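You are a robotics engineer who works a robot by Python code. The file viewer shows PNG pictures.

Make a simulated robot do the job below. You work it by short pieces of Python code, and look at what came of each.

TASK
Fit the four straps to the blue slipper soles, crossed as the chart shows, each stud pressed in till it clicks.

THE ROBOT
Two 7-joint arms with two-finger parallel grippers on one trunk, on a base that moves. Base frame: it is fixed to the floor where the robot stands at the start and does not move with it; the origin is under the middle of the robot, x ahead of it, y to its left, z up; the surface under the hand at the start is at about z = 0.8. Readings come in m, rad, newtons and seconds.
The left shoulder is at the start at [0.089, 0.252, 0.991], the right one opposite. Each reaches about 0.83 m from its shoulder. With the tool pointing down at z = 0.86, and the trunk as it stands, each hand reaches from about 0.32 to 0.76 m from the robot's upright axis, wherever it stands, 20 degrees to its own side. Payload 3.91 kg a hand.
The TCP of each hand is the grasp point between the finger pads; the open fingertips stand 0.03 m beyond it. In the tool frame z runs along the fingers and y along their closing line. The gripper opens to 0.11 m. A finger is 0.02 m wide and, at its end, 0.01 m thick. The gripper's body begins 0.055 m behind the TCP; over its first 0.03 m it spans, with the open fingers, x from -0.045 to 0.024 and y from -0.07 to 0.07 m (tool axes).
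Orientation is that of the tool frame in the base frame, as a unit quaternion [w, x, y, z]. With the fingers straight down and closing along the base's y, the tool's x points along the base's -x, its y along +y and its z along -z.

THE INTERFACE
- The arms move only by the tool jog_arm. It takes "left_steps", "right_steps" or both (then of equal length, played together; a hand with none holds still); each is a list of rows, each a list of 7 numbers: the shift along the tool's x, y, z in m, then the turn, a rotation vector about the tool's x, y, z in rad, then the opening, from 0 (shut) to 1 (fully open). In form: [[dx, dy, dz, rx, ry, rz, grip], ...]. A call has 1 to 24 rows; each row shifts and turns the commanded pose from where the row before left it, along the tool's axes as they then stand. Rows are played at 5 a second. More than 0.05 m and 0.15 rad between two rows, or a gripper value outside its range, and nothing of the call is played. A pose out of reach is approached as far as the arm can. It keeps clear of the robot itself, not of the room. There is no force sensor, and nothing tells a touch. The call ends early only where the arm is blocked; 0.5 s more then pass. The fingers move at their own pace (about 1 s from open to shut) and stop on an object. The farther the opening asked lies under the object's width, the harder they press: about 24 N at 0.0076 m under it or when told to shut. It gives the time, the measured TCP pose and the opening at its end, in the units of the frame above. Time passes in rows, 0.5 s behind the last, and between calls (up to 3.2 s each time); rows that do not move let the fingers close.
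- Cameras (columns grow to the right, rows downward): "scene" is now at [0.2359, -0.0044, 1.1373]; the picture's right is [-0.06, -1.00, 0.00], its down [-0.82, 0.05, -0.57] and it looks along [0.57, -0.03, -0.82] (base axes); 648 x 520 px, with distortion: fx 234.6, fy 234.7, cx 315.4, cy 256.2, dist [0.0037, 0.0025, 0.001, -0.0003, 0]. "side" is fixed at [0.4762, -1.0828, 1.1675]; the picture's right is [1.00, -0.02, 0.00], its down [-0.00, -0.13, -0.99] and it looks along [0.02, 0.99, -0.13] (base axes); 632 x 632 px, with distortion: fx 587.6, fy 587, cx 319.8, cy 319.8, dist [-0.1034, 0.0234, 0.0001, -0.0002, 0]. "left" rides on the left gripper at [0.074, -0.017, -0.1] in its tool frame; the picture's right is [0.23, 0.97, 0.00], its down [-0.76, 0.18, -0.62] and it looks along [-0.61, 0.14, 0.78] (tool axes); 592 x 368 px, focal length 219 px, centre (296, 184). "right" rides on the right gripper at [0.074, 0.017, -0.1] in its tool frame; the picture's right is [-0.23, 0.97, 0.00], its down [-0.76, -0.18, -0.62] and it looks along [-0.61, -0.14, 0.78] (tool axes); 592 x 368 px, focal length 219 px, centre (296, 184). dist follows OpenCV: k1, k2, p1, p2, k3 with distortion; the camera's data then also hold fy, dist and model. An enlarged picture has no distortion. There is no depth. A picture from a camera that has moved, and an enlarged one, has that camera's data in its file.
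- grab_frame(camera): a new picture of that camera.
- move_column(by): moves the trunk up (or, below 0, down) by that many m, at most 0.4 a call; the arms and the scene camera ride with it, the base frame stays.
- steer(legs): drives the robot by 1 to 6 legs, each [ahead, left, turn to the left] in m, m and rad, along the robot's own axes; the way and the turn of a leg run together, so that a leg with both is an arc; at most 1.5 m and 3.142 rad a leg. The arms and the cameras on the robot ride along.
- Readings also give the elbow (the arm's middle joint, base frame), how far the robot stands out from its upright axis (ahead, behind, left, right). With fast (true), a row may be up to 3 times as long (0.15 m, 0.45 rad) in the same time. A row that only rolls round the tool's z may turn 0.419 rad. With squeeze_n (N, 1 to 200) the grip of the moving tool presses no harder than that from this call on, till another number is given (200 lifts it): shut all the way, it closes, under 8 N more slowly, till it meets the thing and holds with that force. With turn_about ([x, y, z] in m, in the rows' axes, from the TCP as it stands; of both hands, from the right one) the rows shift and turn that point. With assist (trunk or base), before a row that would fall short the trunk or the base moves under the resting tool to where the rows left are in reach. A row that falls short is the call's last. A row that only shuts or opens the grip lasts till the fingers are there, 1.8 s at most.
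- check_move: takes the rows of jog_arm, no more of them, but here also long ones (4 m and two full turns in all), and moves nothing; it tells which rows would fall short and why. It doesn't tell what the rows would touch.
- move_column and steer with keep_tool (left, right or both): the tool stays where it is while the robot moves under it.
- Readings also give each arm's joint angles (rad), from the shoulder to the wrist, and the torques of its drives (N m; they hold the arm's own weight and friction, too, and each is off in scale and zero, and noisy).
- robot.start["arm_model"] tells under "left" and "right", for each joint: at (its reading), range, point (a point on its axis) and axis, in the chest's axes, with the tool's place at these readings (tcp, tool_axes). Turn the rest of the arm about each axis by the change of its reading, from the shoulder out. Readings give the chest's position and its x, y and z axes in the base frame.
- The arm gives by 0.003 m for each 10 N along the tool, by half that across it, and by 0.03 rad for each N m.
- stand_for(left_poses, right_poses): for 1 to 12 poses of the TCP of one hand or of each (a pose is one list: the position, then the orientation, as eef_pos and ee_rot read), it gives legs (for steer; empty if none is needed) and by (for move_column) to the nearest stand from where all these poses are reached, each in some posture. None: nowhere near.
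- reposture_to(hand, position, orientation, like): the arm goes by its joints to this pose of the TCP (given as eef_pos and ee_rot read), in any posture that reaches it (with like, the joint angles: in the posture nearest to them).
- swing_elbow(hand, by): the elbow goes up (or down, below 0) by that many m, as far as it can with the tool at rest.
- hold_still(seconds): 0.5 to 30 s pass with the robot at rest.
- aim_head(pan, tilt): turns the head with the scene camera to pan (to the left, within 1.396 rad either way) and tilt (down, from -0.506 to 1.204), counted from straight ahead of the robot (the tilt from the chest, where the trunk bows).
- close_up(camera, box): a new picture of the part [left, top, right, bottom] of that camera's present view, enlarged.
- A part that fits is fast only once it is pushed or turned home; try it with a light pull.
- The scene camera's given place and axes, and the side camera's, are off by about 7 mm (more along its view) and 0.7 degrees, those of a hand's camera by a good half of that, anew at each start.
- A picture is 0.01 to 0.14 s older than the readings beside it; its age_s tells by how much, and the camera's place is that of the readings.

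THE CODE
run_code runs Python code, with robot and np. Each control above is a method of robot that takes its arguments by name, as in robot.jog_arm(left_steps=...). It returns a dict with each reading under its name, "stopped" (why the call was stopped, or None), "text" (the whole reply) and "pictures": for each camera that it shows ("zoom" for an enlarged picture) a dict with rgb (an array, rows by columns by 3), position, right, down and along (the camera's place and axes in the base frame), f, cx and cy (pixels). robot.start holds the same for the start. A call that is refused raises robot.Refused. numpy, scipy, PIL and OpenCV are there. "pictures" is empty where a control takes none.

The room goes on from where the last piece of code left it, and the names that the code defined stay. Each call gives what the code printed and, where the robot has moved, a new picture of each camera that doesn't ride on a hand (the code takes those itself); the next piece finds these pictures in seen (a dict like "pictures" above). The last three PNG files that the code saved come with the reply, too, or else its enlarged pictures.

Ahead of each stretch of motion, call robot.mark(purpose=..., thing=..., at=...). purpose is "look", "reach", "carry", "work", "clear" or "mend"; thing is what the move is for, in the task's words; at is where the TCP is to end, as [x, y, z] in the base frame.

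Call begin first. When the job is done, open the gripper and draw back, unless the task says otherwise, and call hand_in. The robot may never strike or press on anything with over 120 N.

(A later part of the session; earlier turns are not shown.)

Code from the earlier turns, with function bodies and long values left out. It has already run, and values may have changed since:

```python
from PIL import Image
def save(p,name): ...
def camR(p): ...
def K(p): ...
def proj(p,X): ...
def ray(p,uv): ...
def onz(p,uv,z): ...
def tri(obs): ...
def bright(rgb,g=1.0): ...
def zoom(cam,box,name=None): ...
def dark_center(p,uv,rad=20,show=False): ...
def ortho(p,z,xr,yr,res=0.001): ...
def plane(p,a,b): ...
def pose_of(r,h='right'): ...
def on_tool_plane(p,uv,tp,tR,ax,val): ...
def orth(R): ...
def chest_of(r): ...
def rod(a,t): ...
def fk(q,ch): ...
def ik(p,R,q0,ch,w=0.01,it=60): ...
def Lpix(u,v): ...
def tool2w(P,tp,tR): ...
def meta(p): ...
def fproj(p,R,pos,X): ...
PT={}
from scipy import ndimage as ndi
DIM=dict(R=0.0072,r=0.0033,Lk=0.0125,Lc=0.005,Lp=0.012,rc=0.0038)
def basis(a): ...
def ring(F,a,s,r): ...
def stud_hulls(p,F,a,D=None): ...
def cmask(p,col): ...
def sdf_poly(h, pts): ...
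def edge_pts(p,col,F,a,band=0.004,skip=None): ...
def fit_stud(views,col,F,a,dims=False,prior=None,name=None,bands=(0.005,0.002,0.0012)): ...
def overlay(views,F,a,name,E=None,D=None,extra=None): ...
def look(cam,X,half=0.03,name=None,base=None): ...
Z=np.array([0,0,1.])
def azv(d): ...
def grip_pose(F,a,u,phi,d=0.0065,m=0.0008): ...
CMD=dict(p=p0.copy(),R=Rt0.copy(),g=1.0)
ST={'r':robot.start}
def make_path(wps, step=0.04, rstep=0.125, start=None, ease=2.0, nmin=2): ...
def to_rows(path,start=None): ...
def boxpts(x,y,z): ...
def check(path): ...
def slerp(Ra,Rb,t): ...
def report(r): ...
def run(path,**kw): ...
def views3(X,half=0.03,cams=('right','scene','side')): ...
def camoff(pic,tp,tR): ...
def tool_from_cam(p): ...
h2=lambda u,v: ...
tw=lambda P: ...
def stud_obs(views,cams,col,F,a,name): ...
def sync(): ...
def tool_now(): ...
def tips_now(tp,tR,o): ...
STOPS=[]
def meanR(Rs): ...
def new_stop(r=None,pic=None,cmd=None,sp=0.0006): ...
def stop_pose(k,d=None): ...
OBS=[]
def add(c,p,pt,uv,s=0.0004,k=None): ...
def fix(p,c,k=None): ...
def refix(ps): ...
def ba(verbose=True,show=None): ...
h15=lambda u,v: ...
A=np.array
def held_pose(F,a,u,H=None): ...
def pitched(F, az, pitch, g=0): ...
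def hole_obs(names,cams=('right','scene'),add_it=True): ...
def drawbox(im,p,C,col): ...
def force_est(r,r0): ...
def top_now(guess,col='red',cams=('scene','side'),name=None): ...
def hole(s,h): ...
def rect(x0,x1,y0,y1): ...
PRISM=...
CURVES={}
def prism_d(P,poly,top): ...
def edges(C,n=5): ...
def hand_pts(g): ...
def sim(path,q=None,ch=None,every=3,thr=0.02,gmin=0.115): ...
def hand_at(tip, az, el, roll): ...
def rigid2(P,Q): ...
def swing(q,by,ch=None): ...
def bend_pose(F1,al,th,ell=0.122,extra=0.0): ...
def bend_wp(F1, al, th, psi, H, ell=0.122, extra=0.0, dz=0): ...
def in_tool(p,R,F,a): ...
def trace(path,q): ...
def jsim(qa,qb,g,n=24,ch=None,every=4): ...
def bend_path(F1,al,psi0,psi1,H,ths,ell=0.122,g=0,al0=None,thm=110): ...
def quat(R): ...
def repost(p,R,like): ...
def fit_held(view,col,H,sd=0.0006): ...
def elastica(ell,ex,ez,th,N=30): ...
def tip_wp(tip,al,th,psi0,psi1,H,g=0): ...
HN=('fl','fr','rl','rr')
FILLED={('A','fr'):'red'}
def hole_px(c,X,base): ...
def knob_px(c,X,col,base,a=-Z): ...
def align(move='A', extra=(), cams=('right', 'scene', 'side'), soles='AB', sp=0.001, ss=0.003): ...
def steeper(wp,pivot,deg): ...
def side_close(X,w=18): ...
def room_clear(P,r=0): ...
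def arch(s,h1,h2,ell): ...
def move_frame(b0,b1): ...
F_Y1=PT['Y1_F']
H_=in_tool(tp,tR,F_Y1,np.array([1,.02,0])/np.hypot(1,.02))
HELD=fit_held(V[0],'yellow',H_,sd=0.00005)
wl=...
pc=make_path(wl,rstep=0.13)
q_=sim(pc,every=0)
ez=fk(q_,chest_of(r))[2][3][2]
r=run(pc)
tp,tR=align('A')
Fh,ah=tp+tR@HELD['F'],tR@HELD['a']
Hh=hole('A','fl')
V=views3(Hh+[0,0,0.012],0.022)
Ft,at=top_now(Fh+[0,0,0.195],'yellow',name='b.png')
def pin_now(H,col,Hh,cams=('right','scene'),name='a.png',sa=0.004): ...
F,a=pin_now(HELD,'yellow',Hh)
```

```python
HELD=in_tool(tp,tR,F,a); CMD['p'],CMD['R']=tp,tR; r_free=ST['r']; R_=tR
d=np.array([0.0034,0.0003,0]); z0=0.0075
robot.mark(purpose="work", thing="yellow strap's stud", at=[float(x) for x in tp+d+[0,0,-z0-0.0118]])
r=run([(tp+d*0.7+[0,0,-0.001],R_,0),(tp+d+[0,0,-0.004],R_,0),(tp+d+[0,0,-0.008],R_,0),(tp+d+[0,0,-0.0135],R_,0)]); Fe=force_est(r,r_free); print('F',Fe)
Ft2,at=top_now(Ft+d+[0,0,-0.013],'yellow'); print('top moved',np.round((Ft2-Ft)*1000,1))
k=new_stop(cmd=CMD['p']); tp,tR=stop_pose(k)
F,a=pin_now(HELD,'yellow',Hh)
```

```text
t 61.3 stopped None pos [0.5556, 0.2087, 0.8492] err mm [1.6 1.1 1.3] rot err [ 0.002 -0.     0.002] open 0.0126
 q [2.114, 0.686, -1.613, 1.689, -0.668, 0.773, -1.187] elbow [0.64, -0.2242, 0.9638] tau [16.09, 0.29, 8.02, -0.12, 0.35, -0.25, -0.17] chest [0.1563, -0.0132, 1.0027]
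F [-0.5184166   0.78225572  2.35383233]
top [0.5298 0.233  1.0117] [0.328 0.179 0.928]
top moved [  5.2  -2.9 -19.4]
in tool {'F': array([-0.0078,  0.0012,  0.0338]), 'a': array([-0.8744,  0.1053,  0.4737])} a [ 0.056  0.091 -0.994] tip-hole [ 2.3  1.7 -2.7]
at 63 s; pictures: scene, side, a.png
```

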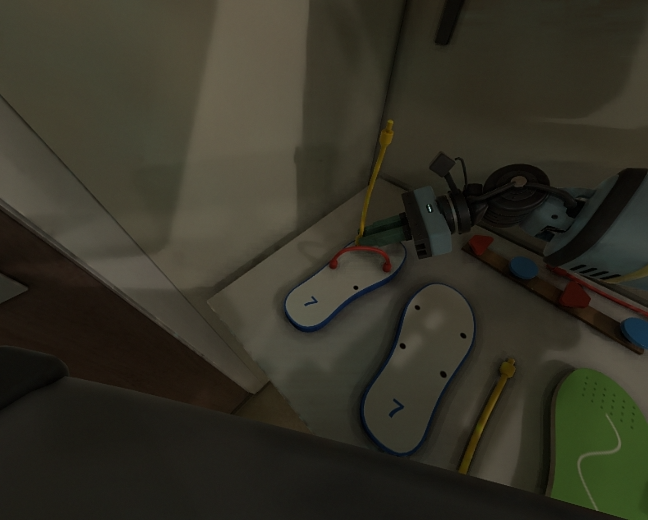

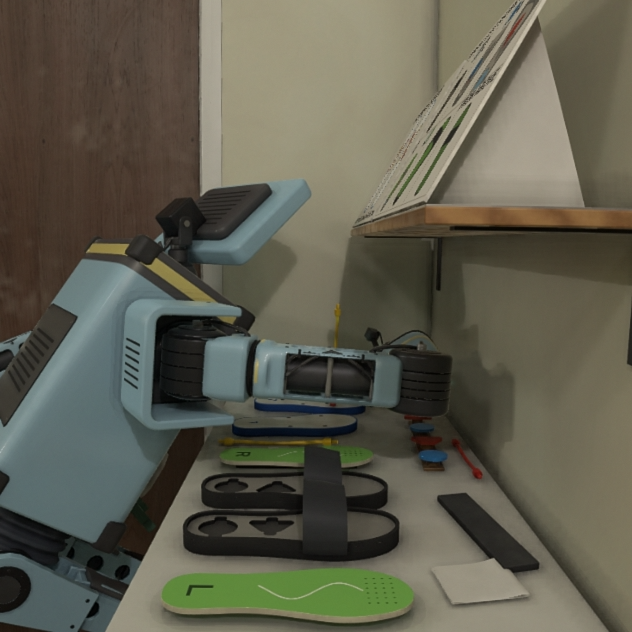

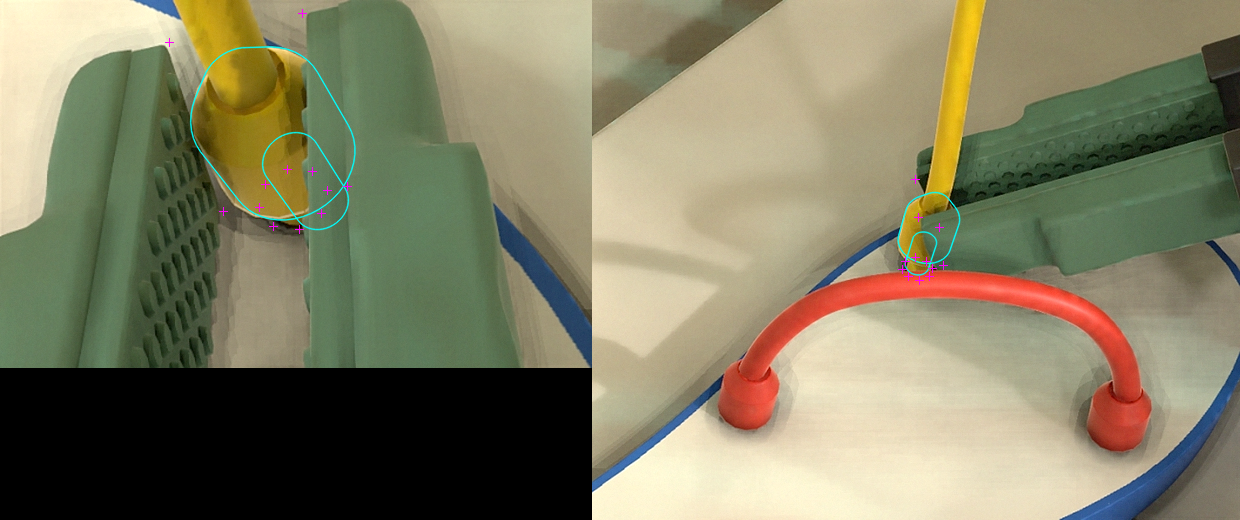

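```python
def press_pull(depth,up,thing,col,H,hs):
    p_=CMD['p'].copy(); R_=CMD['R']; n=int(np.ceil(depth/0.0033))
    robot.mark(purpose="work", thing=thing, at=[float(x) for x in p_+[0,0,-depth+0.0065]])
    r=run([(p_+[0,0,-depth*(i+1)/n],R_,0) for i in range(n)]); Fe=force_est(r,r_free); print('F',np.round(Fe,1))
    k=new_stop(); tp,tR=stop_pose(k); Fh=tp+tR@H['F']; Hh=hole(*hs); print('F-hole',np.round((Fh-Hh)*1000,1))
    A1=look('right',Fh,0.05); c=np.mean([hole(hs[0],h) for h in HN],0); B1=look('scene',c,0.08); C1=side_close(c+[0.02,0,0],45)
    if not(8<Fe[2]<30 and Fh[2]-Hh[2]<0.002): 
        Image.fromarray(np.hstack([np.pad(bright(x['rgb']),((0,632-x['rgb'].shape[0]),(0,0),(0,0))) for x in (A1,B1,C1)])).save('a.png'); print('not as expected'); return
    seat=tp[2]-CMD['p'][2]; print('overtravel',seat); p_=CMD['p'].copy(); tot=np.clip(seat,0.004,0.008)+up
    robot.mark(purpose="work", thing=thing+" (light pull)", at=[float(x) for x in p_+[0,0,tot]])
    r=run([(p_+[0,0,tot*f],R_,0) for f in (0.4,0.75,1)]); print('F',np.round(force_est(r,r_free),1))
    k=new_stop(cmd=CMD['p']); tp,tR=stop_pose(k)
    A2=look('right',tp+tR@H['F'],0.05); B2=look('scene',c,0.08); C2=side_close(c+[0.02,0,0],45)
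    Image.fromarray(np.vstack([np.hstack([bright(x['rgb'])[o:o+368] for x,o in zip(row,(0,60,130))]) for row in((A1,B1,C1),(A2,B2,C2))])).save('a.png')
HELD=dict(F=np.array([-0.0087,0.0002,0.0349]),a=HELD['a'])
press_pull(0.013,0.0035,"yellow strap's stud",'yellow',HELD,('A','fl'))
```

```text
t 63.6 stopped None pos [0.5557, 0.2085, 0.8387] err mm [1.7 0.9 3.8] rot err [0.015 0.005 0.003] open 0.0127
 q [2.082, 0.686, -1.604, 1.681, -0.667, 0.768, -1.216] elbow [0.6405, -0.2242, 0.9555] tau [12.29, 2.53, 3.42, -1.39, -1.03, 0.64, -0.16] chest [0.156, -0.0138, 1.0028]
F [-2.8  4.5 11.2]
F-hole [ 1.   0.8 -1.6]
overtravel 0.00405841875534918
t 65.0 stopped None pos [0.5566, 0.2063, 0.8409] err mm [ 2.6 -1.3 -1.6] rot err [-0.001 -0.004 -0.   ] open 0.0127
 q [2.098, 0.686, -1.611, 1.684, -0.677, 0.775, -1.194] elbow [0.6403, -0.2239, 0.9584] tau [18.29, 0.04, 9.17, 0.92, 0.81, -0.4, -0.13] chest [0.158, -0.0126, 1.0032]
F [ 0.2  1.3 -1.4]
at 65 s; pictures: scene, side, a.png
```

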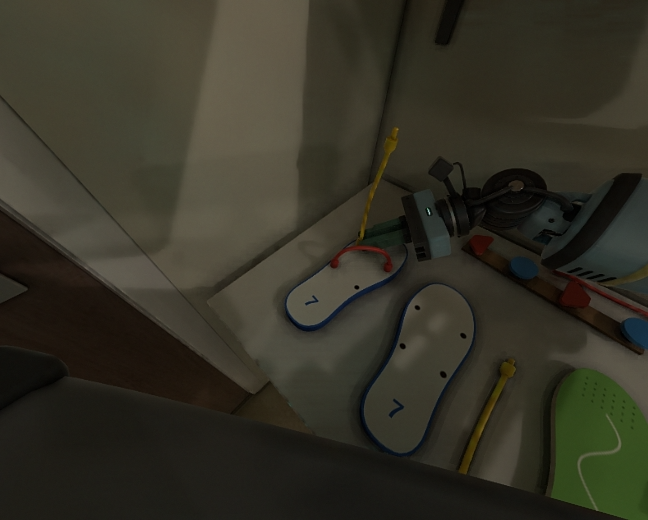

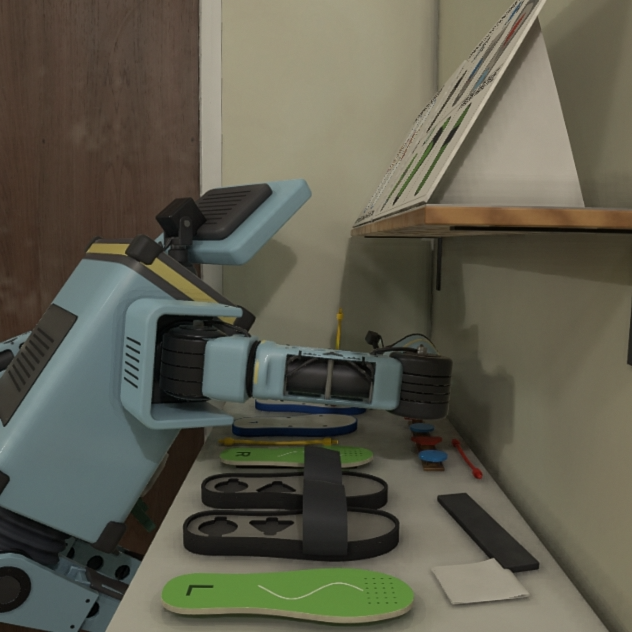

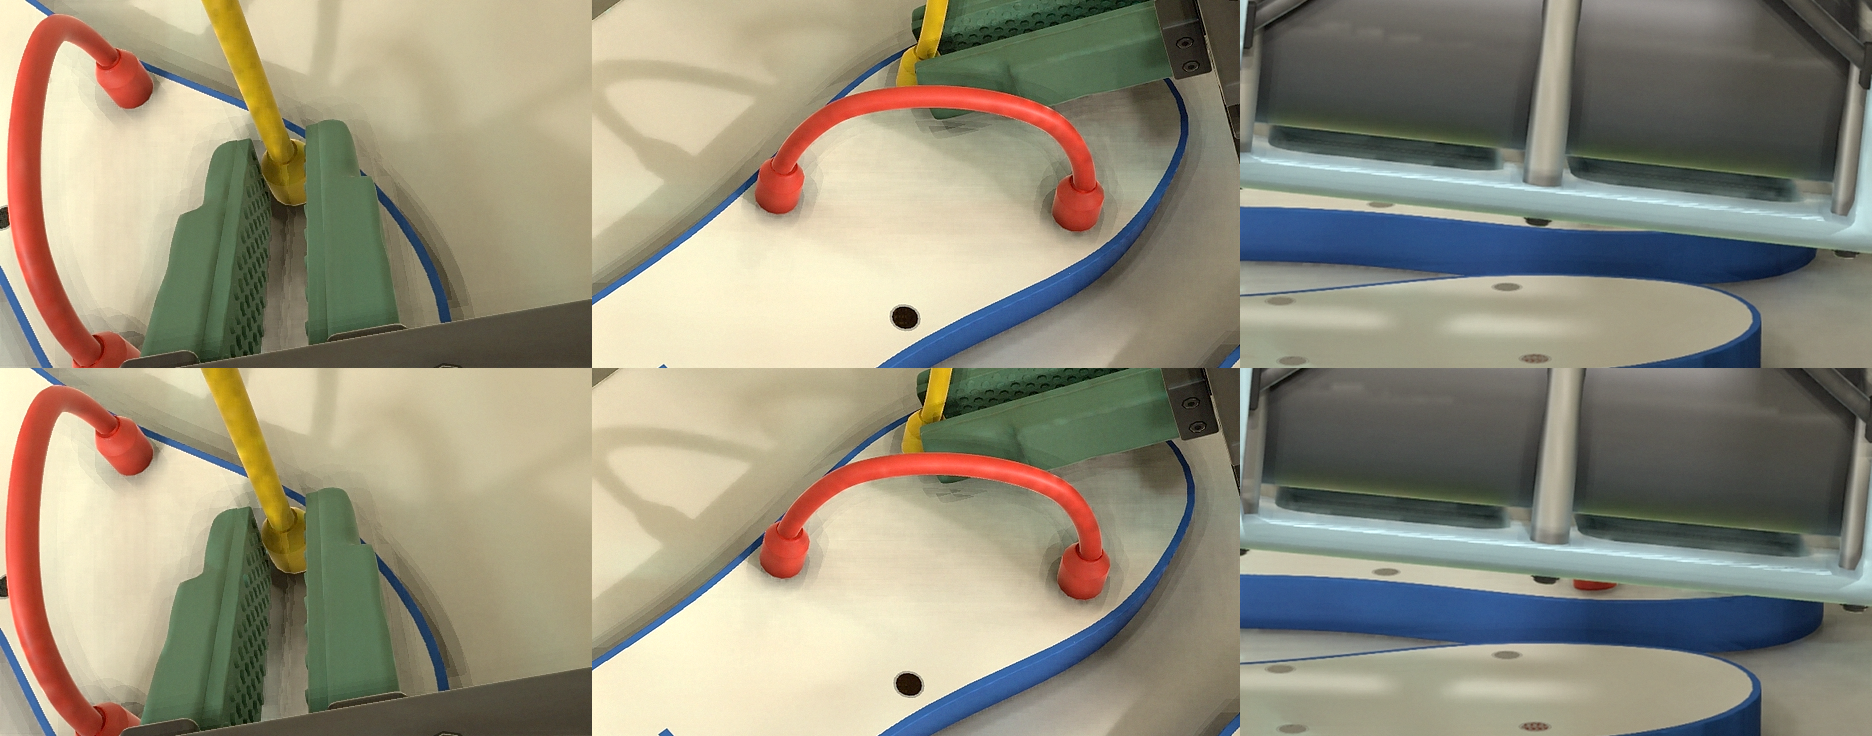

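```python
p_=CMD['p'].copy(); R_=CMD['R']
r=run([(p_+[0,0,0.0015],R_,0),(p_+[0,0,0.003],R_,0)]); print('F',np.round(force_est(r,r_free),1))
k=new_stop(cmd=CMD['p']); tp,tR=stop_pose(k); c=np.mean([hole('A',h) for h in HN],0)
A2=look('right',tp+tR@HELD['F'],0.05); B2=look('scene',c,0.08); C2=side_close(c+[0.02,0,0],45)
old=np.array(Image.open('a.png'))[:368]
Image.fromarray(np.vstack([old,np.hstack([bright(x['rgb'])[o:o+368] for x,o in zip((A2,B2,C2),(0,60,130))])])).save('a.png')
```

```text
t 65.7 stopped None pos [0.5559, 0.2083, 0.845] err mm [ 1.9  0.7 -0.5] rot err [-0.002 -0.006  0.   ] open 0.0127
 q [2.103, 0.689, -1.609, 1.689, -0.679, 0.775, -1.189] elbow [0.6408, -0.2255, 0.9616] tau [18.32, -0.18, 9.89, 0.2, 0.94, -0.42, -0.08] chest [0.1579, -0.0125, 1.0032]
F [ 0.   1.1 -2.2]
at 66 s; pictures: scene, side, a.png
```

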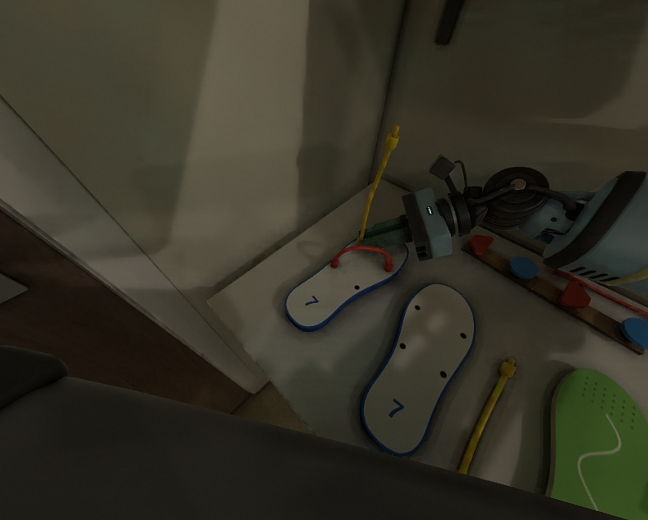

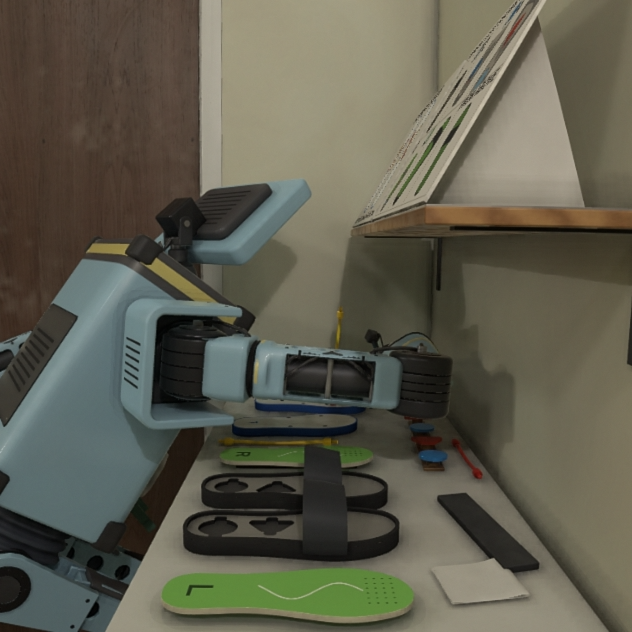

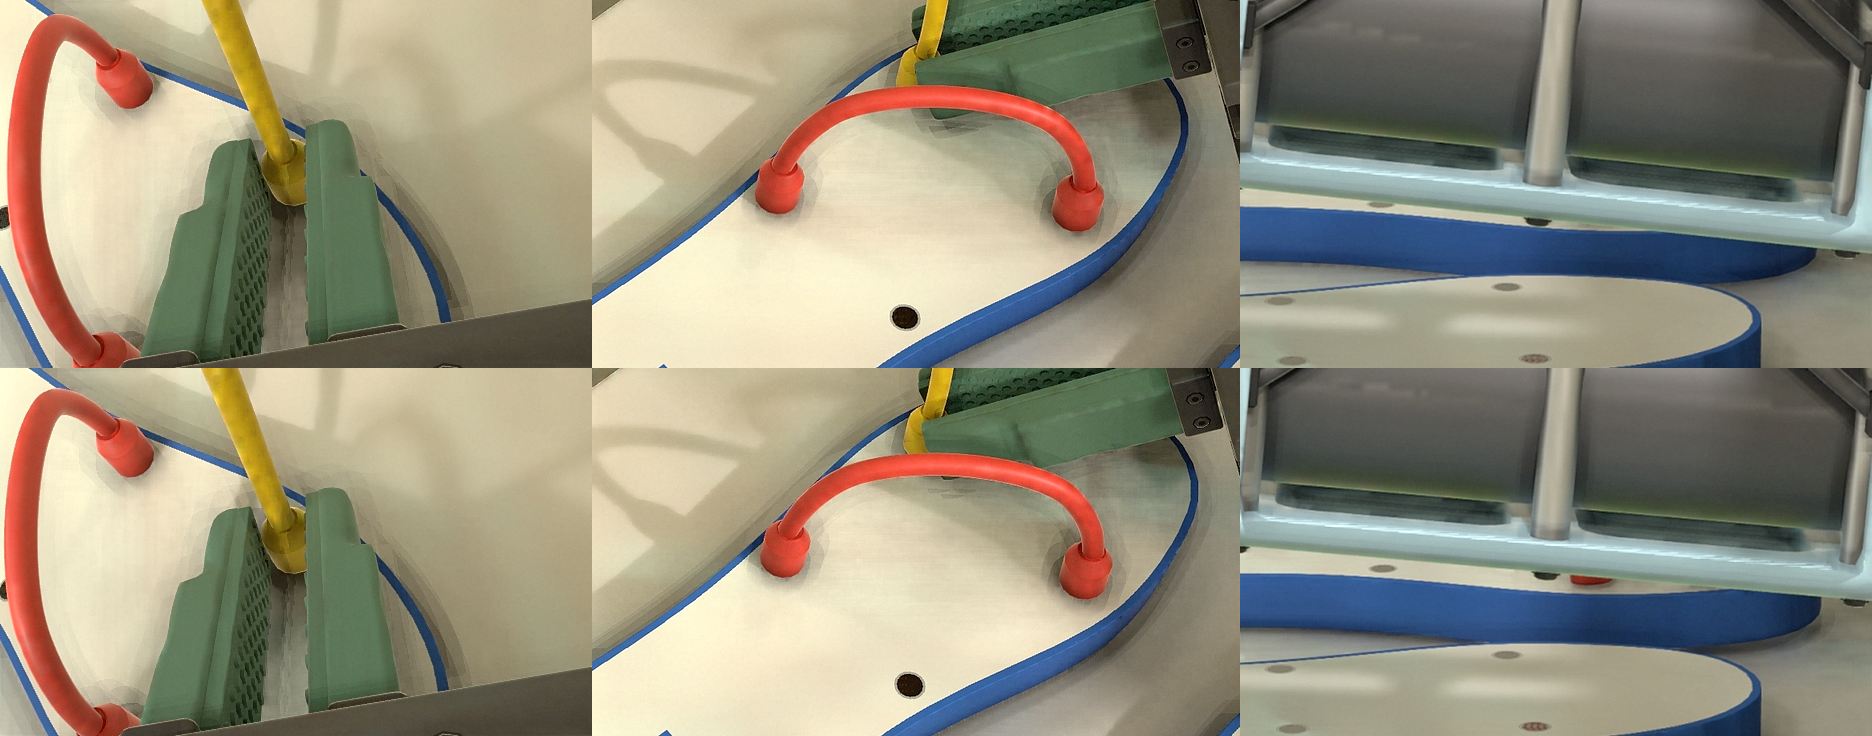

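```python
FILLED[('A','fl')]='yellow'
p_=CMD['p'].copy(); R_=CMD['R']
CURVES.clear(); CURVES['redA']=arch('A','fr','rl',0.122)
F2=np.array([0.545,0.222,1.011]); CURVES['up']=(np.linspace(hole('A','fl'),F2+[0,0,0.01],30),0.007)
pg2,Rg2=grip_pose(F2,Z,-azv(126),65,d=0.011,m=0.002)
pre2=pg2-0.05*azv(126)
start=(p_+[0,0,-0.0045],R_,0.3)
wps=[(p_-0.028*azv(131)+[0,0,0.012],R_,0.32),hand_at([0.572,0.185,0.90],128,16,40)+(0.35,),hand_at([0.574,0.183,0.975],126,-4,115)+(0.36,),(pre2,Rg2,0.38)]
pa=make_path(wps,start=start,rstep=0.148,ease=1.3); print(len(pa)); qa=sim(pa); check(pa)
H2=in_tool(pg2,Rg2,F2,Z); al=np.degrees(np.arctan2(*(hole('A','rr')-hole('A','fl'))[1::-1]))%360; print(al)
del CURVES['up']
bw,tw_=bend_path(hole('A','fl'),al,126,128,H2,[12,25,45,70,95,120,140,160],ell=0.163,al0=185,thm=120)
pb=make_path(bw+[tip_wp(hole('A','rr')+[0,0,0.007],al,183,126,128,H2)],start=(pg2,Rg2,0),rstep=0.14); print(len(pb),tw_); qd=sim(pb,ik(pg2,Rg2,qa,chest_of(r))[0])
```

```text
25
0 [0.563 0.198 0.848] [ 2.1   0.72 -1.6   1.7  -0.67  0.8  -1.2 ] el [ 0.64 -0.24  0.96] wr [0.67 0.07 0.93] 
3 [0.586 0.168 0.889] [ 2.15  0.83 -1.59  1.72 -0.5   0.84 -0.97] el [ 0.64 -0.27  0.98] wr [0.7  0.03 0.96] 
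6 [0.59  0.162 0.911] [ 2.17  0.87 -1.62  1.74 -0.34  0.8  -0.66] el [ 0.64 -0.28  0.98] wr [0.7  0.02 0.96] 
9 [0.591 0.16  0.937] [ 2.21  0.88 -1.65  1.74 -0.17  0.8  -0.35] el [ 0.63 -0.29  0.99] wr [0.71 0.01 0.97] 
12 [0.591 0.159 0.958] [ 2.23  0.89 -1.68  1.74  0.01  0.8  -0.06] el [ 0.63 -0.29  1.  ] wr [0.71 0.01 0.97] 
15 [0.592 0.159 0.973] [ 2.23  0.9  -1.7   1.76  0.2   0.78  0.2 ] el [ 0.63 -0.29  0.99] wr [0.7  0.01 0.96] 
18 [0.591 0.16  0.981] [ 2.21  0.89 -1.72  1.77  0.38  0.81  0.45] el [ 0.63 -0.29  0.99] wr [0.7  0.01 0.95] 
21 [0.588 0.163 0.986] [ 2.19  0.86 -1.74  1.75  0.55  0.88  0.7 ] el [ 0.64 -0.28  0.98] wr [0.7  0.02 0.93] 
24 [0.586 0.165 0.987] [ 2.15  0.83 -1.75  1.75  0.69  0.94  0.89] el [ 0.64 -0.27  0.97] wr [0.69 0.03 0.91] 
{('finger', 'soleA'): (0.008, 0), ('finger', 'redA'): (0.012, 0), ('finger', 'up'): (0.011, 0), ('wrist', 'back'): (0.026, 11), ('wrist', 'rack'): (0.036, 24), ('fore', 'back'): (0.024, 11), ('fore', 'rack'): (0.032, 24)}
every row is in reach
215.9128084298596
26 -2.1743831402807836
0 [0.553 0.207 0.988] [ 2.14  0.72 -1.72  1.75  0.73  0.84  0.8 ] el [ 0.64 -0.24  0.97] wr [0.66 0.07 0.91] 
3 [0.519 0.205 0.988] [ 2.22  0.72 -1.75  1.8   0.54  0.79  0.66] el [ 0.64 -0.23  0.99] wr [0.64 0.07 0.94] 
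6 [0.494 0.191 0.978] [ 2.25  0.73 -1.75  1.85  0.34  0.78  0.44] el [ 0.64 -0.24  1.  ] wr [0.64 0.07 0.95] 
9 [0.476 0.175 0.96 ] [ 2.23  0.75 -1.72  1.89  0.16  0.81  0.17] el [ 0.64 -0.24  0.99] wr [0.63 0.06 0.95] 
12 [0.465 0.16  0.938] [ 2.19  0.76 -1.69  1.91 -0.01  0.85 -0.11] el [ 0.64 -0.25  0.98] wr [0.62 0.06 0.95] 
15 [0.46  0.149 0.912] [ 2.16  0.78 -1.66  1.93 -0.2   0.86 -0.38] el [ 0.64 -0.25  0.98] wr [0.62 0.05 0.94] 
18 [0.457 0.146 0.886] [ 2.15  0.81 -1.66  2.   -0.41  0.76 -0.61] el [ 0.64 -0.26  0.98] wr [0.61 0.04 0.94] 
21 [0.459 0.147 0.861] [ 2.15  0.84 -1.69  2.09 -0.65  0.6  -0.8 ] el [ 0.64 -0.27  0.97] wr [0.59 0.03 0.93] 
24 [0.473 0.157 0.86 ] [ 2.19  0.86 -1.72  2.14 -0.86  0.46 -0.93] el [ 0.64 -0.28  0.98] wr [0.58 0.02 0.94] 
25 [0.475 0.159 0.86 ] [ 2.19  0.86 -1.72  2.14 -0.88  0.45 -0.94] el [ 0.64 -0.28  0.98] wr [0.58 0.02 0.94] 
{('finger', 'redA'): (0.017, 25), ('fore', 'rack'): (0.035, 0), ('finger', 'soleA'): (0.017, 21)}
at 66 s; pictures: scene, side
```

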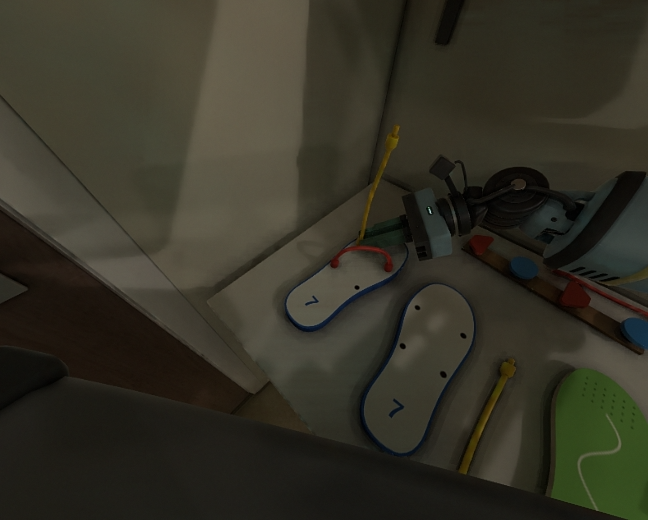

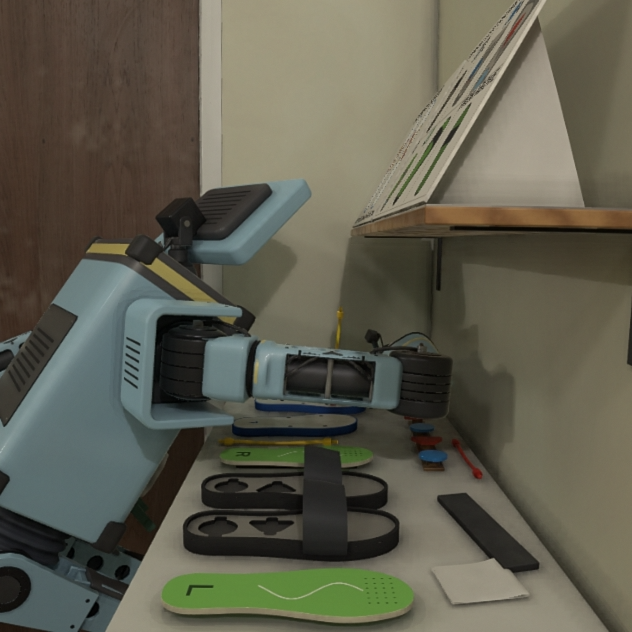

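```python
CURVES['up']=(np.linspace(hole('A','fl'),F2+[0,0,0.01],30),0.007)
wps=[(p_-0.028*azv(131)+[0,0,0.012],R_,0.32),hand_at([0.568,0.182,0.895],126,17,35)+(0.35,),hand_at([0.565,0.17,0.955],122,2,95)+(0.36,)]
pa=make_path(wps,start=start,rstep=0.14,ease=1.5); print(len(pa)); qa=sim(pa,every=0)
robot.mark(purpose="clear", thing="yellow strap's first stud", at=[float(x) for x in pa[-1][0]])
r=run([(p_+[0,0,-0.0045],R_,0),(p_+[0,0,-0.0045],R_,0.3)]+pa)
k=new_stop(cmd=CMD['p'])
look('scene',hole('A','fl')+[0,0,0.1],0.13,'b.png')
def find_top(guess,col,cams=('scene','side'),half=0.05):
    L=[]
    for c in cams:
        p=look(c,guess,half); m=ndi.binary_opening(cmask(p,col),iterations=2); dt=ndi.distance_transform_edt(m)
        sc=p['f']/((guess-p['position'])@p['along']); g=proj(p,guess)[0]; yy,xx=np.mgrid[:m.shape[0],:m.shape[1]]
        dt=dt*(np.hypot(xx-g[0],yy-g[1])<0.045*sc); v_,u_=np.unravel_index(dt.argmax(),dt.shape); L.append((p,(u_,v_))); print(c,'radius mm',round(dt.max()/sc*1000,1))
    X,e=tri(L); print('knob',np.round(X,4),np.round(e,4)); return X+[0,0,0.006]
g=find_top(F2,'yellow'); F2,a2=top_now(g,'yellow',name='a.png')
```

```text
15
{('finger', 'soleA'): (0.007, 0), ('finger', 'redA'): (0.012, 0), ('finger', 'up'): (0.011, 0), ('fore', 'back'): (0.036, 3)}
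t 69.6 stopped None pos [0.5827, 0.1456, 0.9574] err mm [1.8 1.  1.4] rot err [-0.001  0.002 -0.001] open 0.0394
 q [2.236, 0.972, -1.689, 1.883, 0.056, 0.642, -0.023] elbow [0.6251, -0.3179, 0.9901] tau [14.47, -0.35, 9.14, -0.03, 0.7, 0.0, -0.18] chest [0.1582, -0.0131, 1.0013]
scene radius mm 6.9
side radius mm 6.7
knob [0.5453 0.2234 1.0053] [0.0017 0.0017]
top [0.5451 0.2228 1.0112] [ 0.063 -0.031  0.998]
at 70 s; pictures: scene, side, b.png, a.png
```

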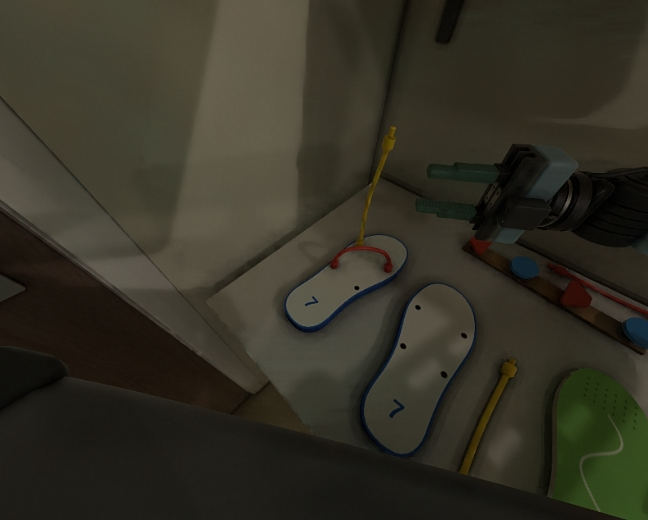

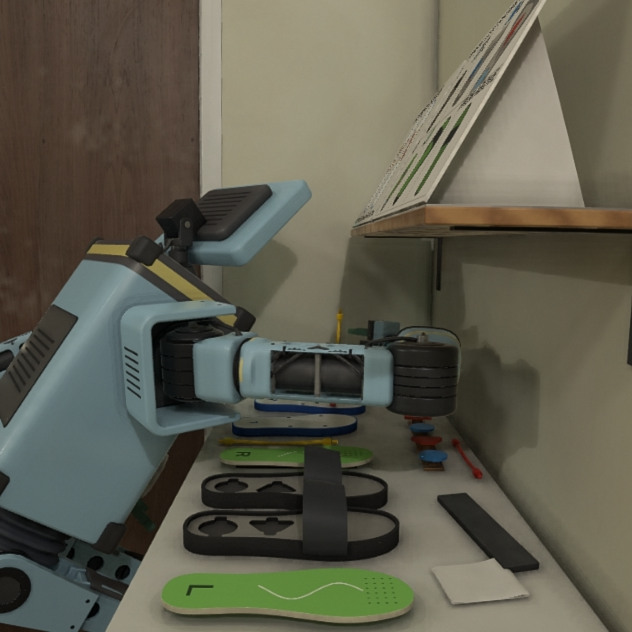

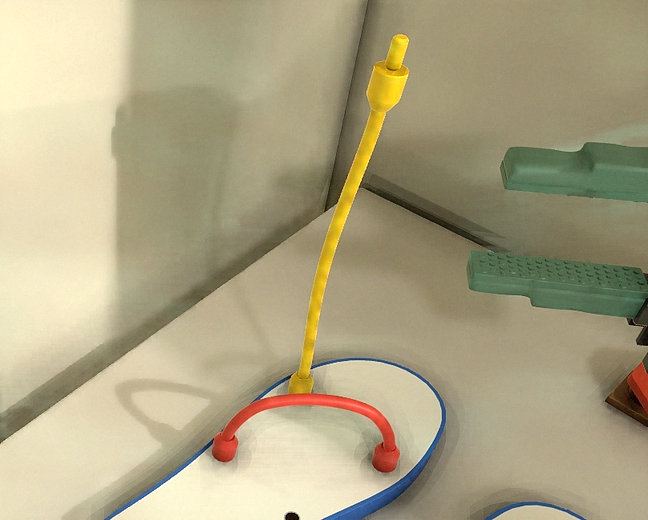

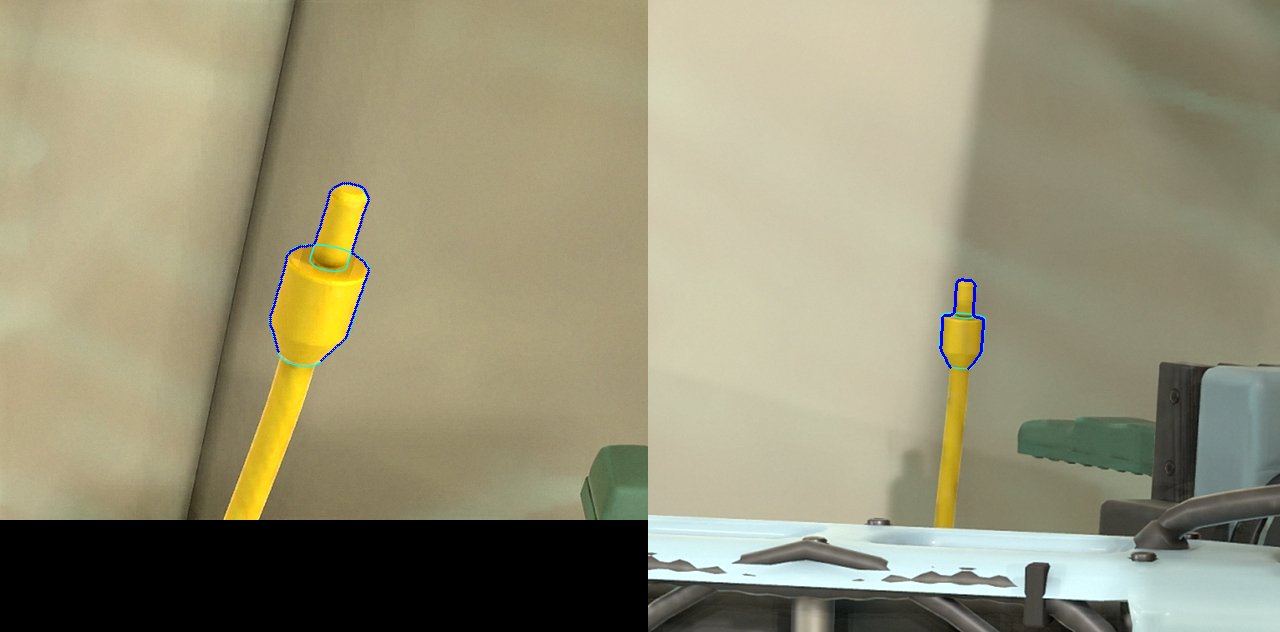

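```python
CMD['p'],CMD['R']=stop_pose(k)
pg2,Rg2=grip_pose(F2,a2,-azv(126),67,d=0.0105,m=0.0025)
pre2=pg2-0.03*azv(126)+[0,0,0.002]
CURVES['up']=(np.linspace(hole('A','fl'),F2+[0,0,0.01],30),0.007)
pa=make_path([(pg2-0.052*azv(124)+[0,0,0.0],slerp(CMD['R'],Rg2,0.6),0.36),(pre2,Rg2,0.36)],rstep=0.14,ease=1.5); print(len(pa)); sim(pa+[(pg2,Rg2,.3)],every=0)
robot.mark(purpose="reach", thing="yellow strap's second stud", at=[float(x) for x in pre2])
r=run(pa)
k=new_stop(cmd=CMD['p']); tp,tR=stop_pose(k)
V=views3(F2,0.03); overlay(V,F2,a2,'a.png',extra=tips_now(tp,tR,r['right_opening']))
```

```text
13
{('finger', 'up'): (0.01, 13), ('wrist', 'back'): (0.031, 5), ('fore', 'back'): (0.028, 6), ('fore', 'rack'): (0.027, 13), ('wrist', 'rack'): (0.031, 13)}
t 72.6 stopped None pos [0.5741, 0.1822, 0.9887] err mm [ 0.6 -0.   0.1] rot err [-0.002 -0.004  0.001] open 0.0394
 q [2.135, 0.784, -1.738, 1.758, 0.749, 0.897, 0.855] elbow [0.6384, -0.2579, 0.9704] tau [16.03, 0.22, 8.85, 0.54, 0.58, 0.52, -0.16] chest [0.1565, -0.0146, 1.0048]
at 73 s; pictures: scene, side, a.png
```

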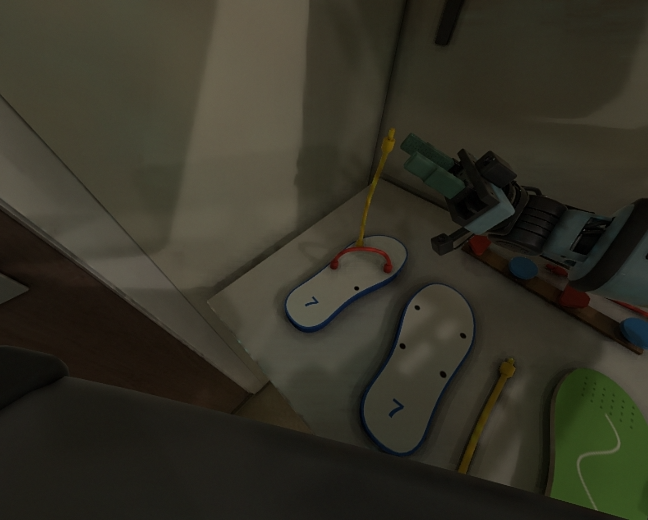

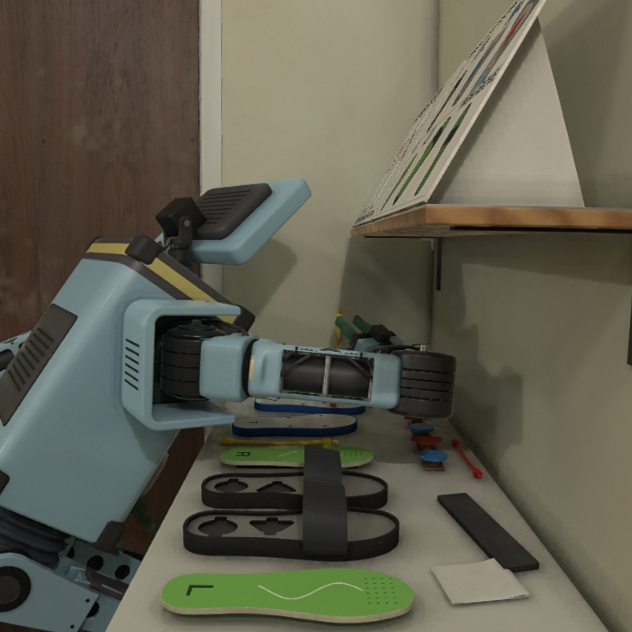

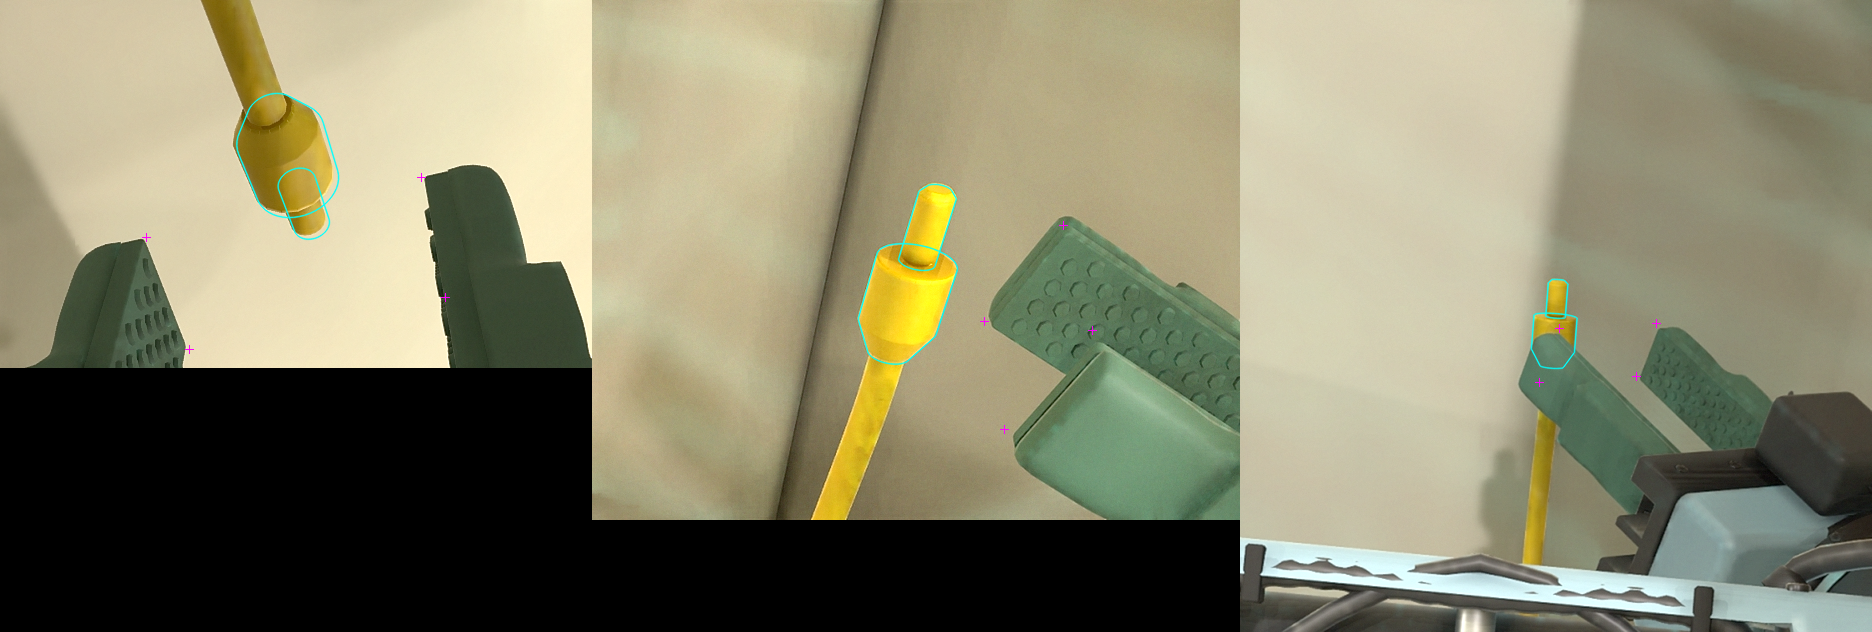

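```python
h=r['right_opening']/2+.0003
add('scene',V[1]['raw'],A([.01,-h,.03]),(988-592,320),.0005); add('scene',V[1]['raw'],A([-.01,-h,.03]),(1064-592,214),.0005)
add('scene',V[1]['raw'],A([.01,h,.03]),(1010-592,437),.0005); add('scene',V[1]['raw'],A([-.01,h,.03]),(1099-592,341),.0005)
stud_obs(V[:2],['right','scene'],'yellow',F2,a2,'top2'); add('side',V[2]['raw'],'top2',proj(V[2],F2)[0],.0004)
ba(show=('top2',))
CMD['p'],CMD['R']=stop_pose(k); F2=PT['top2']
pg2,Rg2=grip_pose(F2,a2,-azv(126),67,d=0.0105,m=0.0025)
robot.mark(purpose="reach", thing="yellow strap's second stud", at=[float(x) for x in pg2])
r=run(make_path([(pg2,Rg2,.28)],step=0.016)+[(pg2,Rg2,0.28),(pg2,Rg2,0)])
k=new_stop(cmd=CMD['p']); tp,tR=stop_pose(k)
V=views3(F2,0.022); F,a=fit_stud(V,'yellow',F2,a2,prior=lambda FF,aa:np.r_[(FF-F2)/0.002,(aa-a2)/0.01]); print(in_tool(tp,tR,F,a),in_tool(pg2,Rg2,F2,a2))
H2=fit_held(V[0],'yellow',in_tool(tp,tR,F,a),sd=0.00005); H2['F'][1]=0.0002; print(H2)
overlay(V,tp+tR@H2['F'],tR@H2['a'],'a.png',extra=tips_now(tp,tR,r['right_opening']))
tp,tR=align('A'); CMD['p'],CMD['R']=tp,tR
CURVES.clear(); CURVES['redA']=arch('A','fr','rl',0.122)
al=np.degrees(np.arctan2(*(hole('A','rr')-hole('A','fl'))[1::-1]))%360
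bw,tw_=bend_path(hole('A','fl'),al,126,128,H2,[12,25,45,70,95,120,140,160],ell=0.163,al0=185,thm=120)
pb=make_path(bw+[tip_wp(hole('A','rr')+[0,0,0.007],al,183,126,128,H2)],rstep=0.149,ease=1.0); print(len(pb),tw_); qd=sim(pb,every=6); check(pb)
```

```text
scene [-5.8  1.9 -6.6 -4.7  6.1 -1.2]
side [ 2.6 -2.5  8.7 -6.2 -0.7 -6.9]
right [ 3.6  0.  -4.9 -4.   2.1  6.3]
stop 18 [0.5413 0.1339 0.9354] [-1.5 -0.9  0.2 -0.5  0.5 -0.2]
stop 19 [0.6899 0.2974 0.8572] [ 0.  -0.1 -0.3  0.   0.1 -0.1]
stop 27 [0.5735 0.1817 0.9888] [ 0.1 -0.6  0.   0.2 -0.2  0.2]
top2 [0.5452 0.2232 1.0112]
zs 0.8177 zt 0.7999
rms 0.72 big [('side', 0, 'A_rl', [0.0, 1.2]), ('right', 1, 'tool', [0.6, 0.9]), ('scene', 27, 'tool', [0.6, 2.2]), ('scene', 27, 'tool', [-0.4, -1.6])]
t 74.2 stopped None pos [0.5573, 0.2076, 0.9855] err mm [ 1.3  0.7 -1. ] rot err [ 0.006  0.004 -0.   ] open 0.0122
 q [2.098, 0.71, -1.705, 1.742, 0.771, 0.853, 0.808] elbow [0.6405, -0.2342, 0.9588] tau [16.99, -0.21, 8.87, 0.53, 0.5, 0.59, -0.09] chest [0.1565, -0.0146, 1.0048]
{'F': array([-0.01363768,  0.0004919 ,  0.02895666]), 'a': array([-0.92270637, -0.03142265,  0.38422073])} {'F': array([-1.33505227e-02, -8.44723182e-18,  2.85049249e-02]), 'a': array([-9.20504853e-01, -1.37591052e-17,  3.90731128e-01])}
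{'F': array([-0.01339978,  0.0002    ,  0.02914638]), 'a': array([-0.92273007, -0.00511593,  0.38541282])}
used [('scene', 'Afr', [0.8, 0.0]), ('scene', 'Arl', [-1.2, 0.1]), ('scene', 'Arr', [0.0, -0.2]), ('scene', 'Bfl', [-0.1, -0.0]), ('scene', 'Bfr', [-0.3, 0.0]), ('scene', 'Brl', [-0.1, 0.0]), ('scene', 'Brr', [-0.2, -0.1])] []
stop corr [0. 0. 0. 0. 0. 0.] sole shift [ 0.3 -1.6 -0.3] {'A': ([-1.6, -2.6], -1.1)}
24 -2.7786287064381594
0 [0.551 0.207 0.988] [ 2.13  0.71 -1.72  1.75  0.73  0.83  0.8 ] el [ 0.64 -0.24  0.97] wr [0.65 0.07 0.91] 
6 [0.492 0.186 0.977] [ 2.27  0.75 -1.76  1.88  0.31  0.74  0.41] el [ 0.64 -0.25  1.  ] wr [0.63 0.06 0.96] 
12 [0.464 0.154 0.931] [ 2.17  0.79 -1.68  1.94 -0.06  0.81 -0.19] el [ 0.64 -0.26  0.98] wr [0.62 0.05 0.94] 
18 [0.458 0.144 0.874] [ 2.11  0.84 -1.66  2.05 -0.48  0.67 -0.73] el [ 0.63 -0.28  0.97] wr [0.6  0.03 0.93] 
23 [0.476 0.156 0.86 ] [ 2.13  0.87 -1.68  2.13 -0.83  0.46 -1.02] el [ 0.63 -0.29  0.97] wr [0.58 0.02 0.93] 
{('finger', 'redA'): (0.017, 23), ('wrist', 'rack'): (0.039, 0), ('fore', 'rack'): (0.035, 0), ('body', 'soleB'): (0.019, 20), ('finger', 'soleA'): (0.018, 20)}
every row is in reach
at 74 s; pictures: scene, side, a.png
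```

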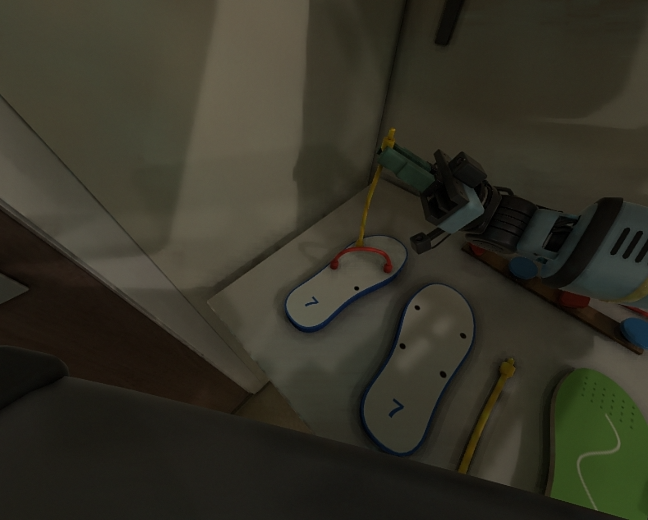

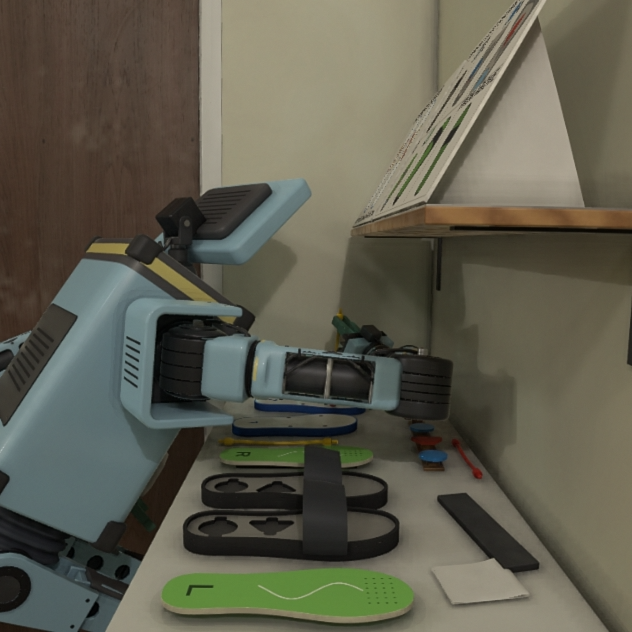

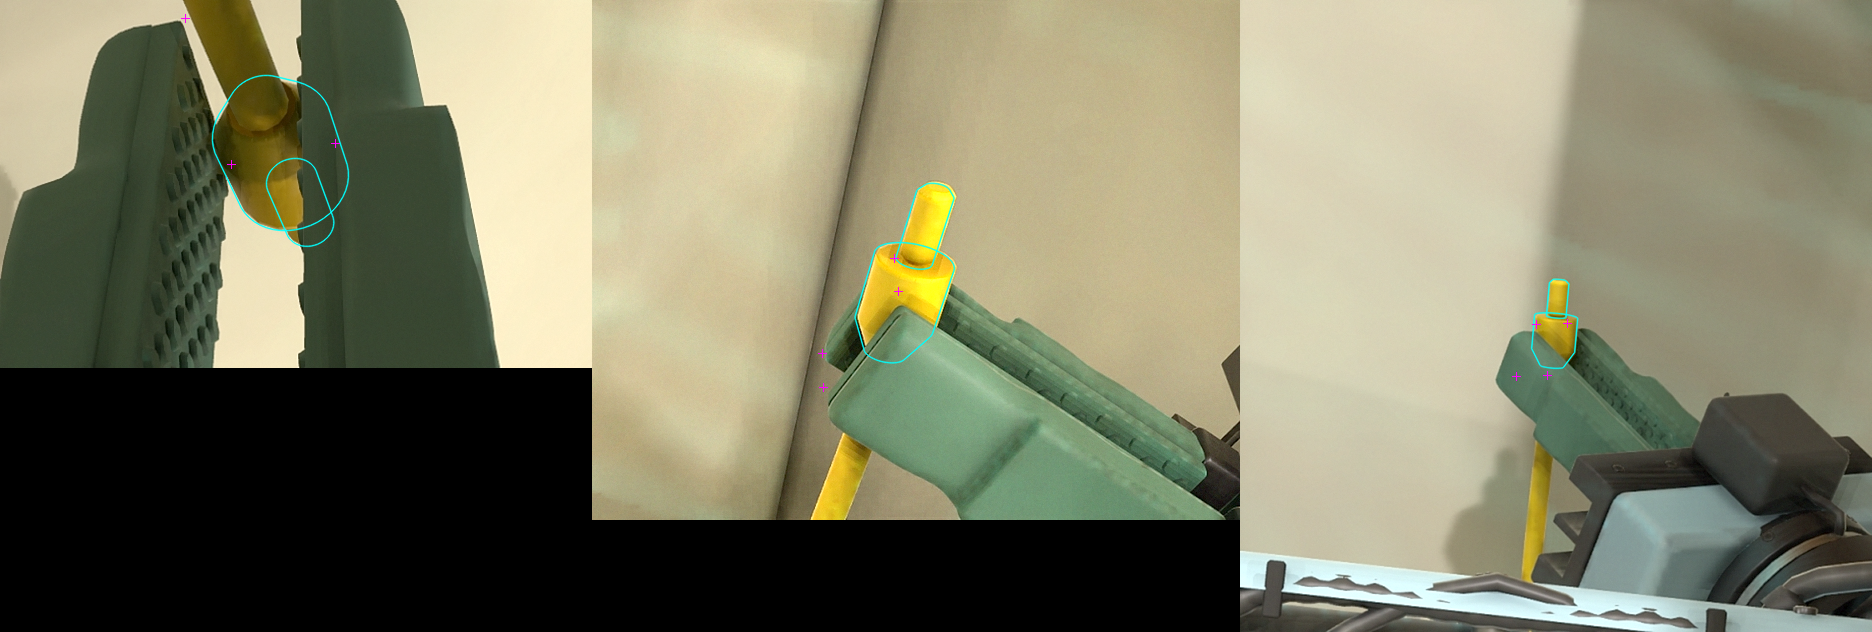

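```python
OBS[:]=[o for o in OBS if not(o[0]=='scene' and o[5]==27 and not isinstance(o[2],str) and o[2][1]>0)]
ba(verbose=False)
print(np.abs(np.linalg.norm(np.array(to_rows(pb))[:,3:6],axis=1)).max())
robot.mark(purpose="carry", thing="yellow strap's second stud", at=[float(x) for x in pb[-1][0]])
r=run(pb)
k=new_stop(cmd=CMD['p']); tp,tR=align('A'); Hh=hole('A','rr')
F,a=pin_now(H2,'yellow',Hh)
c=np.mean([hole('A',h) for h in HN],0); look('scene',c+[0,0,0.03],0.085,'b.png')
```

```text
0.14430198090574825
t 79.4 stopped None pos [0.4778, 0.1548, 0.8588] err mm [ 2.2 -1.4 -1.1] rot err [-0.008 -0.003  0.003] open 0.0126
 q [2.143, 0.871, -1.688, 2.124, -0.827, 0.464, -1.023] elbow [0.6332, -0.2844, 0.9742] tau [13.81, 0.05, 8.38, 0.19, 0.43, -0.65, -0.11] chest [0.1565, -0.0146, 1.0046]
used [('right', 'Afl', [0.4, 0.2]), ('right', 'Arl', [-0.4, -0.1]), ('scene', 'Arl', [-0.2, 0.0]), ('scene', 'Bfl', [-0.0, -0.2]), ('scene', 'Bfr', [-0.1, -0.1]), ('scene', 'Brl', [-0.0, -0.1]), ('scene', 'Brr', [-0.1, -0.2])] []
stop corr [ 1.8 -2.3  0.3 -0.1 -0.1 -0.2] sole shift [ 0.7 -0.7  0.1] {'A': ([-0.8, -3.3], -1.0)}
in tool {'F': array([-0.015 ,  0.0002,  0.0317]), 'a': array([-0.9233, -0.0025,  0.384 ])} a [ 0.047  0.023 -0.999] tip-hole [ 1.2 -1.1  4.2]
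at 80 s; pictures: scene, side, a.png, b.png
```

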